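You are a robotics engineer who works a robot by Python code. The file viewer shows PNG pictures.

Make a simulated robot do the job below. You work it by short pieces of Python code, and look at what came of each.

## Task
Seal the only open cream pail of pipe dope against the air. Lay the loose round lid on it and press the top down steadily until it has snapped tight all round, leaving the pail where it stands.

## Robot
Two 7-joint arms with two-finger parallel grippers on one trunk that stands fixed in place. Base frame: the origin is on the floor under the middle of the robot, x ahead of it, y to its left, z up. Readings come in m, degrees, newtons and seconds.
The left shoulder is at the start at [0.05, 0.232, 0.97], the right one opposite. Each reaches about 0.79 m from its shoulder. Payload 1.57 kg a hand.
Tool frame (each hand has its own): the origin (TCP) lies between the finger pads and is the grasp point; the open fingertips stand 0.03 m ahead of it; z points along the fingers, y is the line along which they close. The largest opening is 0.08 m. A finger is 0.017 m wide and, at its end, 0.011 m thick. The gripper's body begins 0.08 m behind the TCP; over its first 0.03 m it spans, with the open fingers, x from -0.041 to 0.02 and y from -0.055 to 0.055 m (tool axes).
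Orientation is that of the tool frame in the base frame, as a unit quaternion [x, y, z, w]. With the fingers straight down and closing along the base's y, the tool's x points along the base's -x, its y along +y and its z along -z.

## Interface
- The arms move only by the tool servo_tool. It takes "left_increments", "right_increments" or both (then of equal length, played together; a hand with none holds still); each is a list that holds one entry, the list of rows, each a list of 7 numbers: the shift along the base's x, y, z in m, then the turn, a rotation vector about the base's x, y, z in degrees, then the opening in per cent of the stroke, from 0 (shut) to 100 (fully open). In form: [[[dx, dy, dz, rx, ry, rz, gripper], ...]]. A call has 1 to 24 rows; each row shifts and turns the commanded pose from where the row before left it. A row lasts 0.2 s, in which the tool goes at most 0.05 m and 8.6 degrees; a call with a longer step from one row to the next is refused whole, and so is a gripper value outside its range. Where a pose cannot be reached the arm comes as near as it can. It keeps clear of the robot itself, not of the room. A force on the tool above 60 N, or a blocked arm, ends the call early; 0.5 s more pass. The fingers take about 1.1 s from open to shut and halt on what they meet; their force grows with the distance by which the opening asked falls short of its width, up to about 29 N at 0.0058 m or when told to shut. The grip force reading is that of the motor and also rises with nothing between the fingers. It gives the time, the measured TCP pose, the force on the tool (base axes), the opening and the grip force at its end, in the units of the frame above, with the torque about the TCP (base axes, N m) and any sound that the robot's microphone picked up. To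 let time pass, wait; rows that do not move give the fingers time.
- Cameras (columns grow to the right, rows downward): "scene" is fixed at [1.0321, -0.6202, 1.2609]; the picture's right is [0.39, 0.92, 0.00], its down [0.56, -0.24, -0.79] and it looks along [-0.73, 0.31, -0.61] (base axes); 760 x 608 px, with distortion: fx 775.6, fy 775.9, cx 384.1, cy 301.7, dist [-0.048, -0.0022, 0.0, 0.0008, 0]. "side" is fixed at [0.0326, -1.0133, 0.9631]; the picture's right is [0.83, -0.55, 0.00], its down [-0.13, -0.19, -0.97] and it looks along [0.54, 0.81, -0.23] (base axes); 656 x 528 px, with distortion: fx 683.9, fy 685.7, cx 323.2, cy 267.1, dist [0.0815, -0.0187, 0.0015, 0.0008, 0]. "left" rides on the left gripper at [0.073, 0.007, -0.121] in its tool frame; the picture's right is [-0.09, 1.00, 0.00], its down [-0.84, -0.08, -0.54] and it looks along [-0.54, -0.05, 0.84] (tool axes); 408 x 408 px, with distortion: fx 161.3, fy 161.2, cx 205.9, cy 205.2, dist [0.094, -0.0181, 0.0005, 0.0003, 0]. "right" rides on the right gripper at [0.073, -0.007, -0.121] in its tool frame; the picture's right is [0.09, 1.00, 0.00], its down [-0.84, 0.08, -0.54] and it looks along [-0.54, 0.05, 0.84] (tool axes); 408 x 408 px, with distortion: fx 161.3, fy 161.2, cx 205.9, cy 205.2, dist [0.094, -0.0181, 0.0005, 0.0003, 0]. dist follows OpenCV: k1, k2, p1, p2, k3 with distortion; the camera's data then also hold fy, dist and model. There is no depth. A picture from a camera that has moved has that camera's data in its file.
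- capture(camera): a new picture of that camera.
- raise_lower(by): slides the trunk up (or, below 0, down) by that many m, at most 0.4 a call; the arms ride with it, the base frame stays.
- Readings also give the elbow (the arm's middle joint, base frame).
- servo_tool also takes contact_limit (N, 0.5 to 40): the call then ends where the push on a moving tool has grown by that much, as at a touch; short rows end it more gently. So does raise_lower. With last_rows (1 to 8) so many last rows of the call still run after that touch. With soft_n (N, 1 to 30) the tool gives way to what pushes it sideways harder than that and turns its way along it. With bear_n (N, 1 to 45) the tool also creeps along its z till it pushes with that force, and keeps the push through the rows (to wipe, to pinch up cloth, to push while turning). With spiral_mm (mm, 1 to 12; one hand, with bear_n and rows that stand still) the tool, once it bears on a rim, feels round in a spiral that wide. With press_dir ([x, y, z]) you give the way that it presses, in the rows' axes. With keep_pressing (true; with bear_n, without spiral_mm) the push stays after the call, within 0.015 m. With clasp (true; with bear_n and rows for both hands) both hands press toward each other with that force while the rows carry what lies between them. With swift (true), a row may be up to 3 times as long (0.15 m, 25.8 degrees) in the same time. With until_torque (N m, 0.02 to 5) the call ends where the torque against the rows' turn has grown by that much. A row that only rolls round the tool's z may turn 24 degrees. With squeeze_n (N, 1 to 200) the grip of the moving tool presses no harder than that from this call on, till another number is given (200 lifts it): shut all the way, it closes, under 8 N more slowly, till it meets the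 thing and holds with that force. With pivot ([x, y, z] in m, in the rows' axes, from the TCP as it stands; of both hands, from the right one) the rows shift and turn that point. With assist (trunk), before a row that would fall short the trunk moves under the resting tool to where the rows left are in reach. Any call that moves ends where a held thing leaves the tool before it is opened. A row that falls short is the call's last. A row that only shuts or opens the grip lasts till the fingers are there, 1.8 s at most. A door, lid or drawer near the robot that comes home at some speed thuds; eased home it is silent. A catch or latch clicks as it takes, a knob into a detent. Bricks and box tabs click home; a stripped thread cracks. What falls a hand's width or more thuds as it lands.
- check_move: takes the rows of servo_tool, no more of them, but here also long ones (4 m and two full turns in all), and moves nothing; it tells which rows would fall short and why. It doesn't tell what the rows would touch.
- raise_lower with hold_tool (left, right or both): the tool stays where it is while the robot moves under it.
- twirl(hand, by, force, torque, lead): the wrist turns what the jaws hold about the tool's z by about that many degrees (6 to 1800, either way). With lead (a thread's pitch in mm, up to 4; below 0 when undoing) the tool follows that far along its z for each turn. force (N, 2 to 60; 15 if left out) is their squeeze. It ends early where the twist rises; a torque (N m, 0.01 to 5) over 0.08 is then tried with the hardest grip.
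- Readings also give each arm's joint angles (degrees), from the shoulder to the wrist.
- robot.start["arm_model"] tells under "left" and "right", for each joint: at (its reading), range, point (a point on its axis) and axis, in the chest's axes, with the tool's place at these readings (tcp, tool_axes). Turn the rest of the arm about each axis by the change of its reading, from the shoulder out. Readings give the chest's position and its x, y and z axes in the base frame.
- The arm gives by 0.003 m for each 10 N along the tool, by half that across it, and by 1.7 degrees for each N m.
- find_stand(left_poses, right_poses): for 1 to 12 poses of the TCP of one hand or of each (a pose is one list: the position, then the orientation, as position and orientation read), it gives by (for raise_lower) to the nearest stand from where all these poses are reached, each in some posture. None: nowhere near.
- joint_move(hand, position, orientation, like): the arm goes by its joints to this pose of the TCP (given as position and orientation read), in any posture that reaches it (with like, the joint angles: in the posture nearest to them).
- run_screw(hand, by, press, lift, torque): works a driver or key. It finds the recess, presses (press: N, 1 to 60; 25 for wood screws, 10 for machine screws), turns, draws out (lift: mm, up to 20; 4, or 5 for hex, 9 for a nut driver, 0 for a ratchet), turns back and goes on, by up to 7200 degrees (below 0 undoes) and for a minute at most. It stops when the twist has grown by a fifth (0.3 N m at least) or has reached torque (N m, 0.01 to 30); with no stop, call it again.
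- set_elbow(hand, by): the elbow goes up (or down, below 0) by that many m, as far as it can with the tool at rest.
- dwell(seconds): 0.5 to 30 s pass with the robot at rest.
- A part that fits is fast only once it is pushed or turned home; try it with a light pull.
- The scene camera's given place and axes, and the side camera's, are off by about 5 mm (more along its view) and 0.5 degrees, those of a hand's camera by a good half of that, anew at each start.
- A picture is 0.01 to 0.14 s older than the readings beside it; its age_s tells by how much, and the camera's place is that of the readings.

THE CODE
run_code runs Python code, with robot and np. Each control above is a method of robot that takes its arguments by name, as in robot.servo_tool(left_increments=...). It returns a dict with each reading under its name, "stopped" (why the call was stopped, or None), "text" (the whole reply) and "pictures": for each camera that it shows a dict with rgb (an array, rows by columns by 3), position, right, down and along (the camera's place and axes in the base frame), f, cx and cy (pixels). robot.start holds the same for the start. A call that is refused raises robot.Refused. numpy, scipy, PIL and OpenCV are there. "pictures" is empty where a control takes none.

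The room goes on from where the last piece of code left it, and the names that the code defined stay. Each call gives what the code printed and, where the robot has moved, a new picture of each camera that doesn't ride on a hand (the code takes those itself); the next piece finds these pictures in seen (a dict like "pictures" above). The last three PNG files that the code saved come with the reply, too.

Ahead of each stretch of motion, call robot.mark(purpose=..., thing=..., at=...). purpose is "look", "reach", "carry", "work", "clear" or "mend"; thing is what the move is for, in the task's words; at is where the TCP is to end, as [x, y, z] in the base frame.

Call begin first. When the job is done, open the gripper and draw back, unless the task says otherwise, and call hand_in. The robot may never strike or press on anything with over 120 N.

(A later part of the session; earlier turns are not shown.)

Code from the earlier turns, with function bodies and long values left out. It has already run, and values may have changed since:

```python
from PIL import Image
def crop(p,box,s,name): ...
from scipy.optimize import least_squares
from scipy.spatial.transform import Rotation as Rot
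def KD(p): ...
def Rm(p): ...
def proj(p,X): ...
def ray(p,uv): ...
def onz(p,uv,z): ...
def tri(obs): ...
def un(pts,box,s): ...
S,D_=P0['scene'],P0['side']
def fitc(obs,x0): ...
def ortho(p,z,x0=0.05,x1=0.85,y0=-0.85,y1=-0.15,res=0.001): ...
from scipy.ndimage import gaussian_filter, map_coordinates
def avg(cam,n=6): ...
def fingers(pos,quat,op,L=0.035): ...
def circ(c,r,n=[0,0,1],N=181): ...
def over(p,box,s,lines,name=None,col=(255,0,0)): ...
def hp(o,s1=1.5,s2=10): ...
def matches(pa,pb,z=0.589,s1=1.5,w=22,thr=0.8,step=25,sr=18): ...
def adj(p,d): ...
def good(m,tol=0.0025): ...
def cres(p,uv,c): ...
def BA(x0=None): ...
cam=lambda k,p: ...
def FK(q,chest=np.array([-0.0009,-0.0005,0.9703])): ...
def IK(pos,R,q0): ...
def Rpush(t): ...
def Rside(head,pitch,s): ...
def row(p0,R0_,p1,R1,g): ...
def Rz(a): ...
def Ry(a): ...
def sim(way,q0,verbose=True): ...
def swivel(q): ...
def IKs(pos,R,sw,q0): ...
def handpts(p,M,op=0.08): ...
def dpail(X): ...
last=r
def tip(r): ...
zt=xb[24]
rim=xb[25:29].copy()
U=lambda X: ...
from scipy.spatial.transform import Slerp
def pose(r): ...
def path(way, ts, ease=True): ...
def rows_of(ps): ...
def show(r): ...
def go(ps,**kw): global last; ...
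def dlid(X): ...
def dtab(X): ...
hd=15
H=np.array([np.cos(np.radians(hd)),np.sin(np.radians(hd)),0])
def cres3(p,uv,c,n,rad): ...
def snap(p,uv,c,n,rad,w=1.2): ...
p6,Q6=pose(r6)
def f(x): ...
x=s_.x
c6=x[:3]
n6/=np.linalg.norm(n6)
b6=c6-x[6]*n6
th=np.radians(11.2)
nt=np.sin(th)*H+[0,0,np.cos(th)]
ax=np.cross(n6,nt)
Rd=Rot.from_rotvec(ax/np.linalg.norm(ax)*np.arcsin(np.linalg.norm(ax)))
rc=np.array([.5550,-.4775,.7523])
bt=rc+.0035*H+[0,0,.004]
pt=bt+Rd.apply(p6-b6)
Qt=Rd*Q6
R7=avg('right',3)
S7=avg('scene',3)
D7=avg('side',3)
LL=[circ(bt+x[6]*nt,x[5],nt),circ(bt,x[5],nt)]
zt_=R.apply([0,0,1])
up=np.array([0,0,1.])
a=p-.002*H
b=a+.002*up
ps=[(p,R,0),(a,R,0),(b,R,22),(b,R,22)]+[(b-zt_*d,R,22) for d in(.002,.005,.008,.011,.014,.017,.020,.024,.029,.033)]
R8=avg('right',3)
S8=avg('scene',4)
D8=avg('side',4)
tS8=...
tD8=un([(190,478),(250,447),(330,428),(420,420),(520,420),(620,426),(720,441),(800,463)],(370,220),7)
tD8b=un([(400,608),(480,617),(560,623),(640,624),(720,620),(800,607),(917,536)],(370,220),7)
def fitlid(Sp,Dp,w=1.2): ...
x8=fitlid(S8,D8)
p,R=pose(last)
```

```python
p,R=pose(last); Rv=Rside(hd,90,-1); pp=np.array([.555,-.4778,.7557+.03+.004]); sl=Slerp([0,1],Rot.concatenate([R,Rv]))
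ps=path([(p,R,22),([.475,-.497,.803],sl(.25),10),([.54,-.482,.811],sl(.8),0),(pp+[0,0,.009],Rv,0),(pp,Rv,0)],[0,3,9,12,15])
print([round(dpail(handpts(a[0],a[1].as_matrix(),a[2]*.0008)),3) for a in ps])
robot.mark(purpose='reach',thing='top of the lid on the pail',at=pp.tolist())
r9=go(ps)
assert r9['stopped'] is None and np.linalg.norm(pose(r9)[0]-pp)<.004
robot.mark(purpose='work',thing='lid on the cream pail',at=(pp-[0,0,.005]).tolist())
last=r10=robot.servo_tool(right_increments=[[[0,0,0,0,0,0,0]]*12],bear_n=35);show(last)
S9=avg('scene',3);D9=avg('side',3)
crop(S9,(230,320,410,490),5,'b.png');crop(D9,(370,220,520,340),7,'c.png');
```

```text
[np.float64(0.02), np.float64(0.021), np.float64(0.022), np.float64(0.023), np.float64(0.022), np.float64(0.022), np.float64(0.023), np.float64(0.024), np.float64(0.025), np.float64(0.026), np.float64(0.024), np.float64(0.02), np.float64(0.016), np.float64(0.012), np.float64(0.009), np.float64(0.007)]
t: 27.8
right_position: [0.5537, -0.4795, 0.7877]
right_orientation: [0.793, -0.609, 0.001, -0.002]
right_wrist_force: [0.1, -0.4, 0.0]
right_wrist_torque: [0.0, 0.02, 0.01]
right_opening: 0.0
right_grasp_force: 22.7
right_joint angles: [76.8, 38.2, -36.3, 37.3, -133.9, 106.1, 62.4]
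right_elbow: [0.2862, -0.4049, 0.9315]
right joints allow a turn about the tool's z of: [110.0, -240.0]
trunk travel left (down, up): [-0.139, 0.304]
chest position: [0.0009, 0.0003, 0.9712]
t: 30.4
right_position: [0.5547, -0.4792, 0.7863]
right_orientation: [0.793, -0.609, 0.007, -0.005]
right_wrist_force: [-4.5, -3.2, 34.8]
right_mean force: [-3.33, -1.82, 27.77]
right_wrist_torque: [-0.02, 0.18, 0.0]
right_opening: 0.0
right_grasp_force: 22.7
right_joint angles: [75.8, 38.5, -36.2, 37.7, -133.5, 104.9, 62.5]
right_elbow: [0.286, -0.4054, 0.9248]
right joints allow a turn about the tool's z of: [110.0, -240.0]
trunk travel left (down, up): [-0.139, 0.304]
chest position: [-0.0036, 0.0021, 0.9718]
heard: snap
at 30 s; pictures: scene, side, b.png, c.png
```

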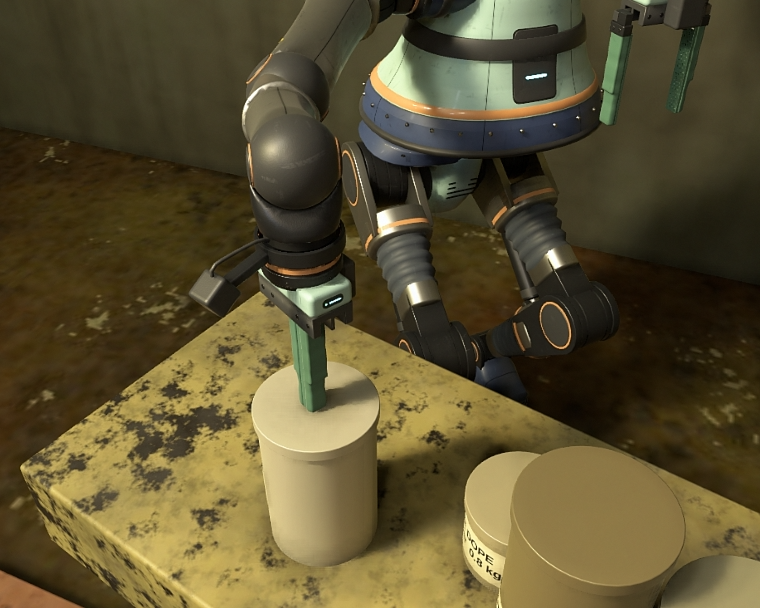

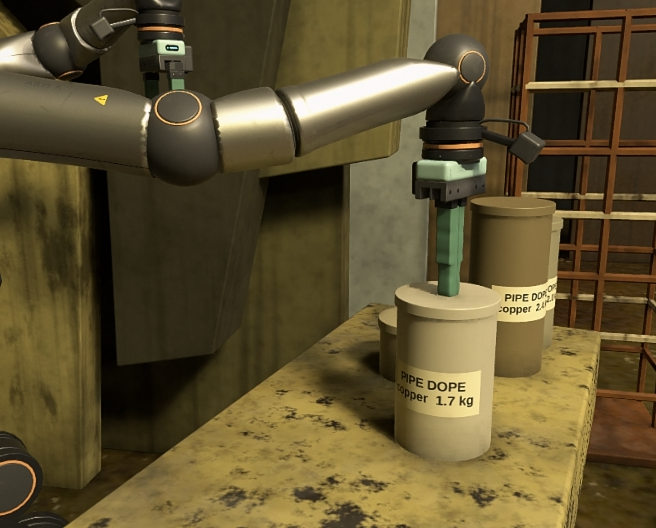

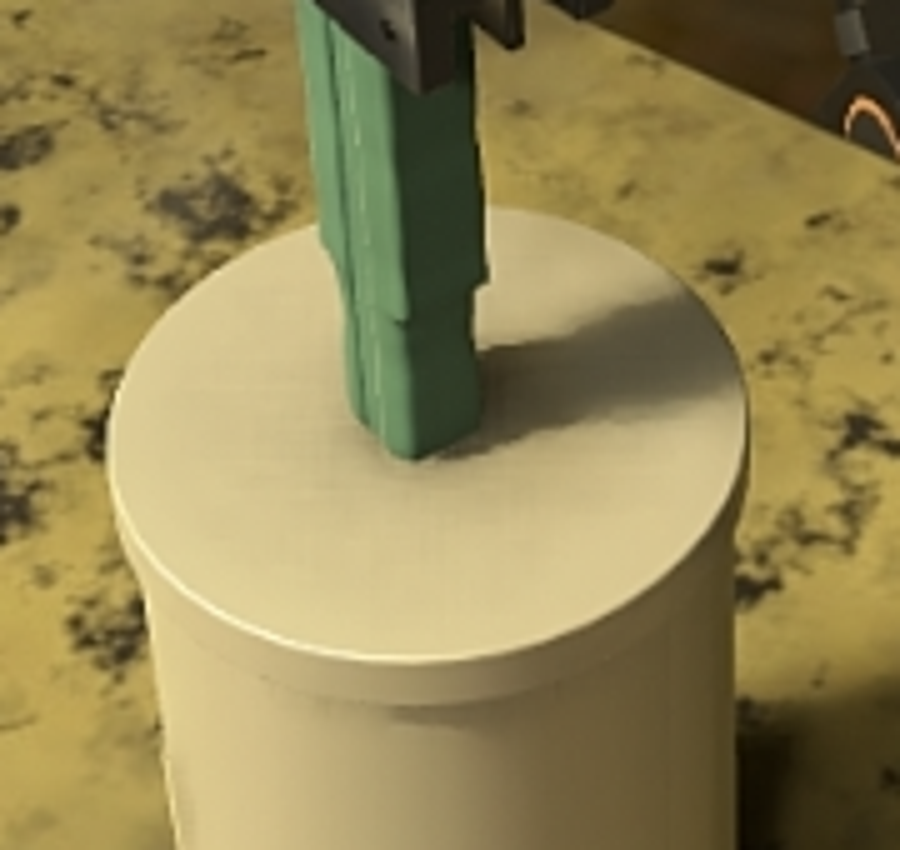

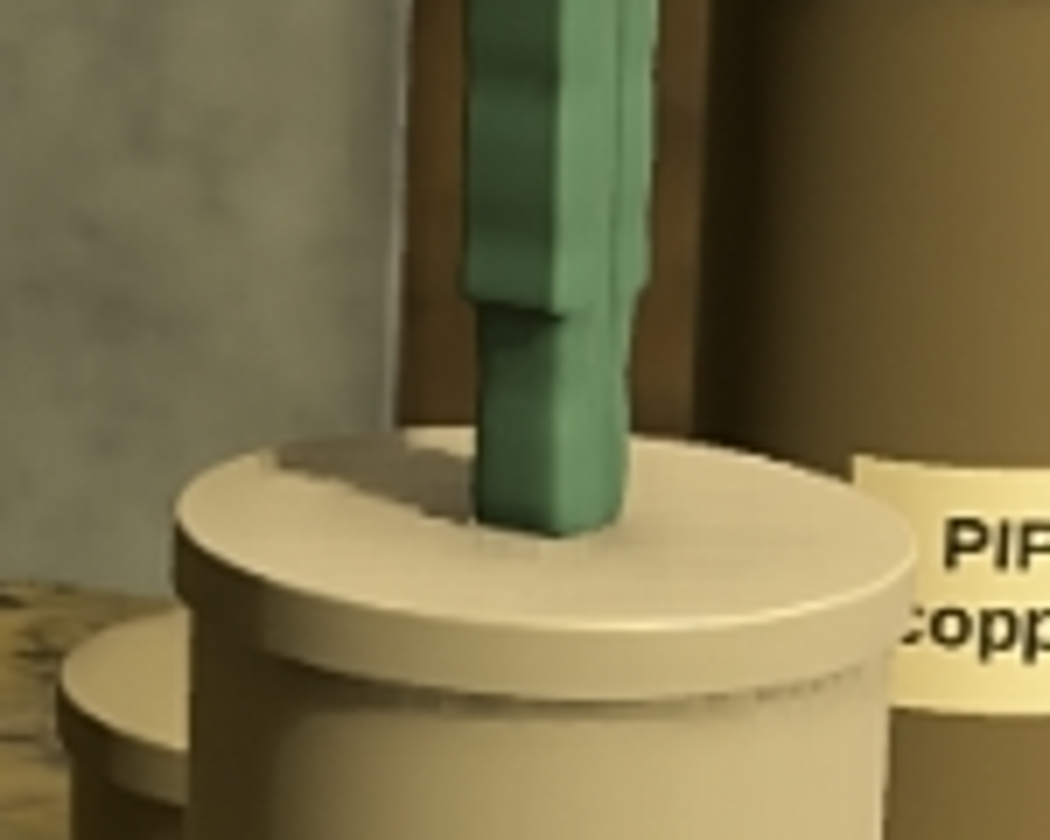

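```python
def edge_z(p,ang,c,rad):
    # height at which the lid's top edge shows at this angle
    zs=np.linspace(-.0035,.002,56); im=p['rgb'].astype(float); V=0
    for da in np.linspace(-4,4,9):
        a=np.radians(ang+da); P=proj(p,np.c_[np.full(56,c[0]+rad*np.cos(a)),np.full(56,c[1]+rad*np.sin(a)),c[2]+zs])
        V=V+np.stack([map_coordinates(im[...,k],[P[:,1],P[:,0]],order=3,prefilter=False) for k in range(3)],1)
    return zs[np.linalg.norm(np.gradient(V,axis=0),axis=1).argmax()]*1000
def cmp(Sa,Da):
    for k,pa,pb,angs in(('S',S8,Sa,(-20,0,20,40,110,130,190,210)),('D',D8,Da,(-5,10,25,65,75,100,170,190))):
        print(k,[(a,round(float(edge_z(cam(k,pb),a,x8[:3],x8[5])-edge_z(cam(k,pa),a,x8[:3],x8[5])),1)) for a in angs])
cmp(S9,D9)
```

```text
S [(-20, -1.7), (0, -1.6), (20, -1.6), (40, -1.6), (110, -2.4), (130, -1.9), (190, -1.7), (210, -1.4)]
D [(-5, -1.0), (10, -1.1), (25, -1.2), (65, -1.3), (75, -0.4), (100, -1.5), (170, -2.1), (190, -1.0)]
at 30 s; pictures: none, as the robot has not moved
```

```python
p,R=pose(last); end=np.array([.45,-.455,.875])
ps=path([(p,R,0),(p+[0,0,.012],R,0),(p+[-.002,0,.036],R,0),(end,Rside(hd,70,-1),100)],[0,2,4,11])
robot.mark(purpose='clear',thing='sealed cream pail',at=end.tolist())
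r11=go(ps)
S10=avg('scene',4);D10=avg('side',4)
cmp(S10,D10)
tS8_,tD8_,tD8b_=tS8,tD8,tD8b
tS8=tS8+[0,1.1];tD8=tD8+[0,1.1];tD8b=tD8b+[0,1.1]
x10=fitlid(S10,D10)
bl=[circ([*rim[:2],zt],rim[3])]
Image.fromarray(np.hstack([over(cam('S',q),(240,345,400,580),4,bl) for q in(S,S10)])).save('a.png')
Image.fromarray(np.hstack([over(cam('D',q),(370,180,570,470),3,bl) for q in(D_,D10)])).save('b.png')
```

```text
t: 33.2
right_position: [0.4499, -0.4548, 0.8534]
right_orientation: [0.782, -0.6, 0.099, -0.135]
right_wrist_force: [-0.5, -0.1, 0.7]
right_wrist_torque: [0.01, -0.01, -0.01]
right_opening: 0.0798
right_grasp_force: 0.1
right_joint angles: [54.1, 76.6, -31.7, 95.5, -95.3, 94.3, 88.7]
right_elbow: [0.1226, -0.5193, 0.9423]
right joints allow a turn about the tool's z of: [80.0, -260.0]
trunk travel left (down, up): [-0.14, 0.303]
chest position: [-0.0004, 0.0004, 0.9704]
S [(-20, -1.7), (0, -1.6), (20, -1.5), (40, -1.5), (110, -2.0), (130, -1.8), (190, -1.6), (210, -1.4)]
D [(-5, -1.0), (10, -1.1), (25, -1.1), (65, -1.3), (75, -1.3), (100, -1.3), (170, -2.0), (190, -1.0)]
[ 0.5553 -0.4782  0.7544 -0.0012 -0.0107  0.0578] rms 0.45 off mm [ 0.3 -0.7  2.1] tilt 0.62
at 33 s; pictures: scene, side, a.png, b.png
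```

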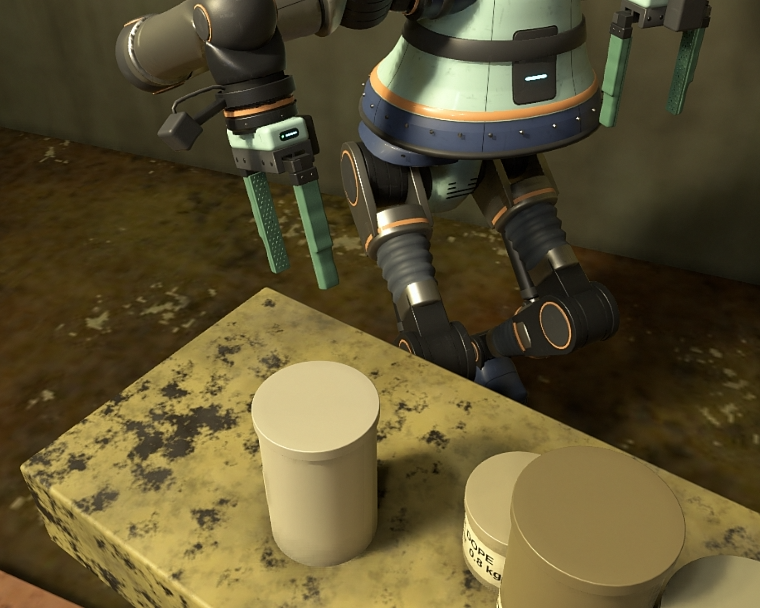

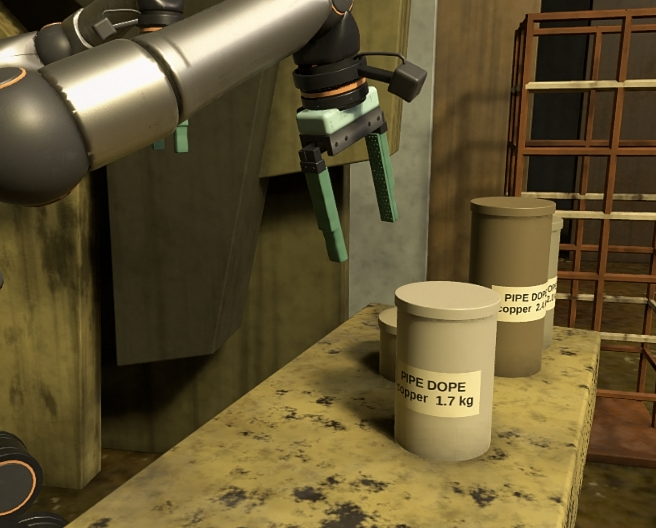

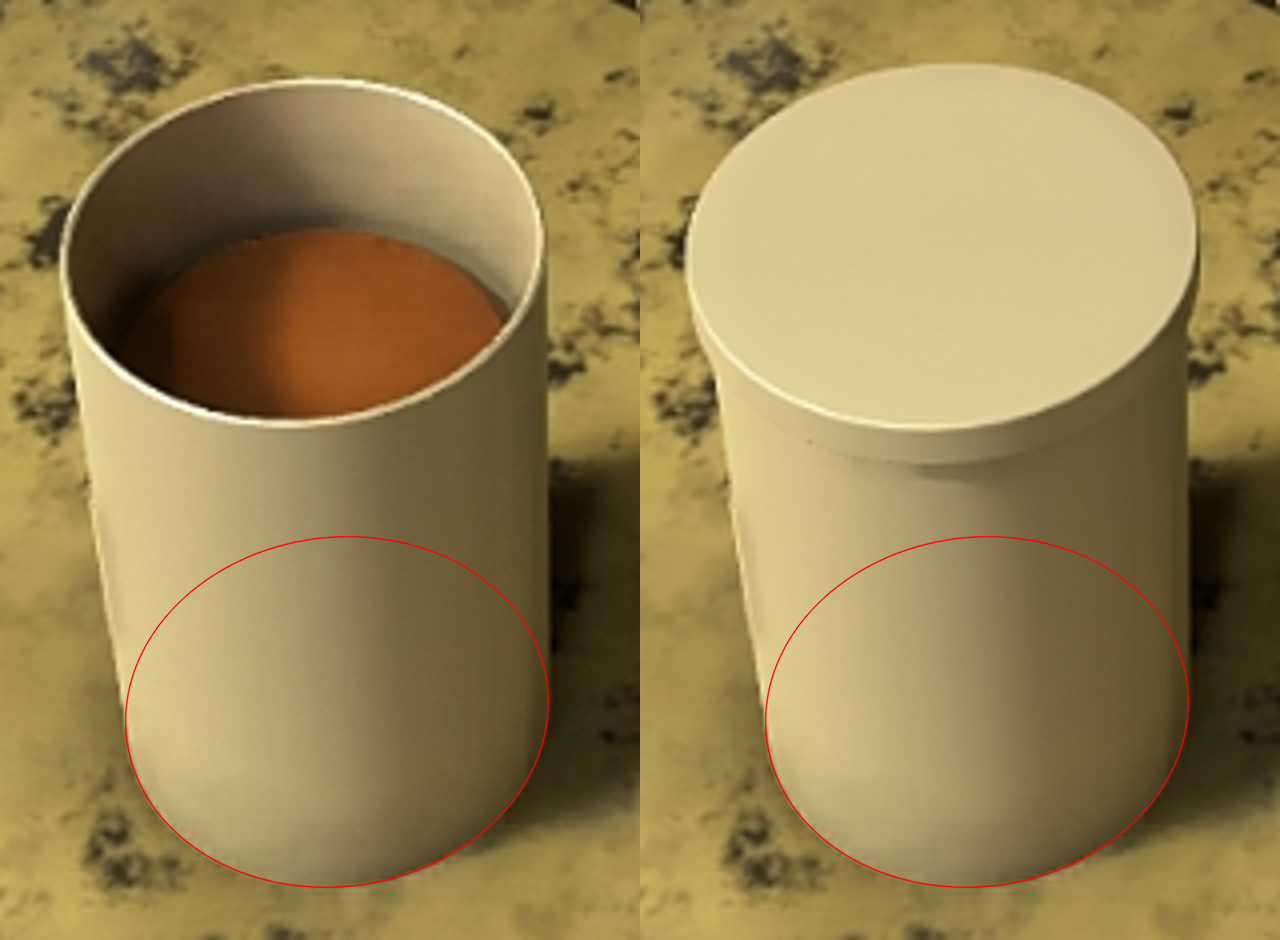

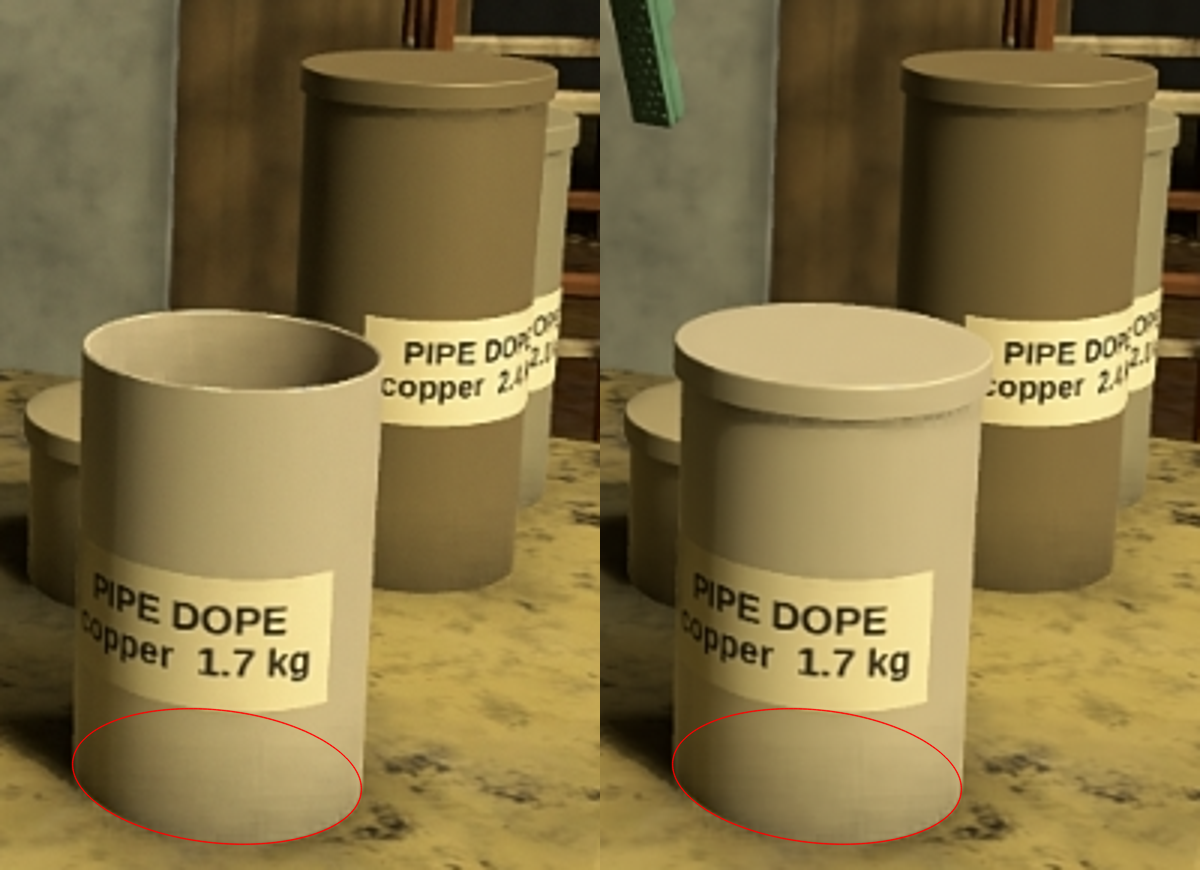

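Request:
hand_in()

```text
Handed in.
```

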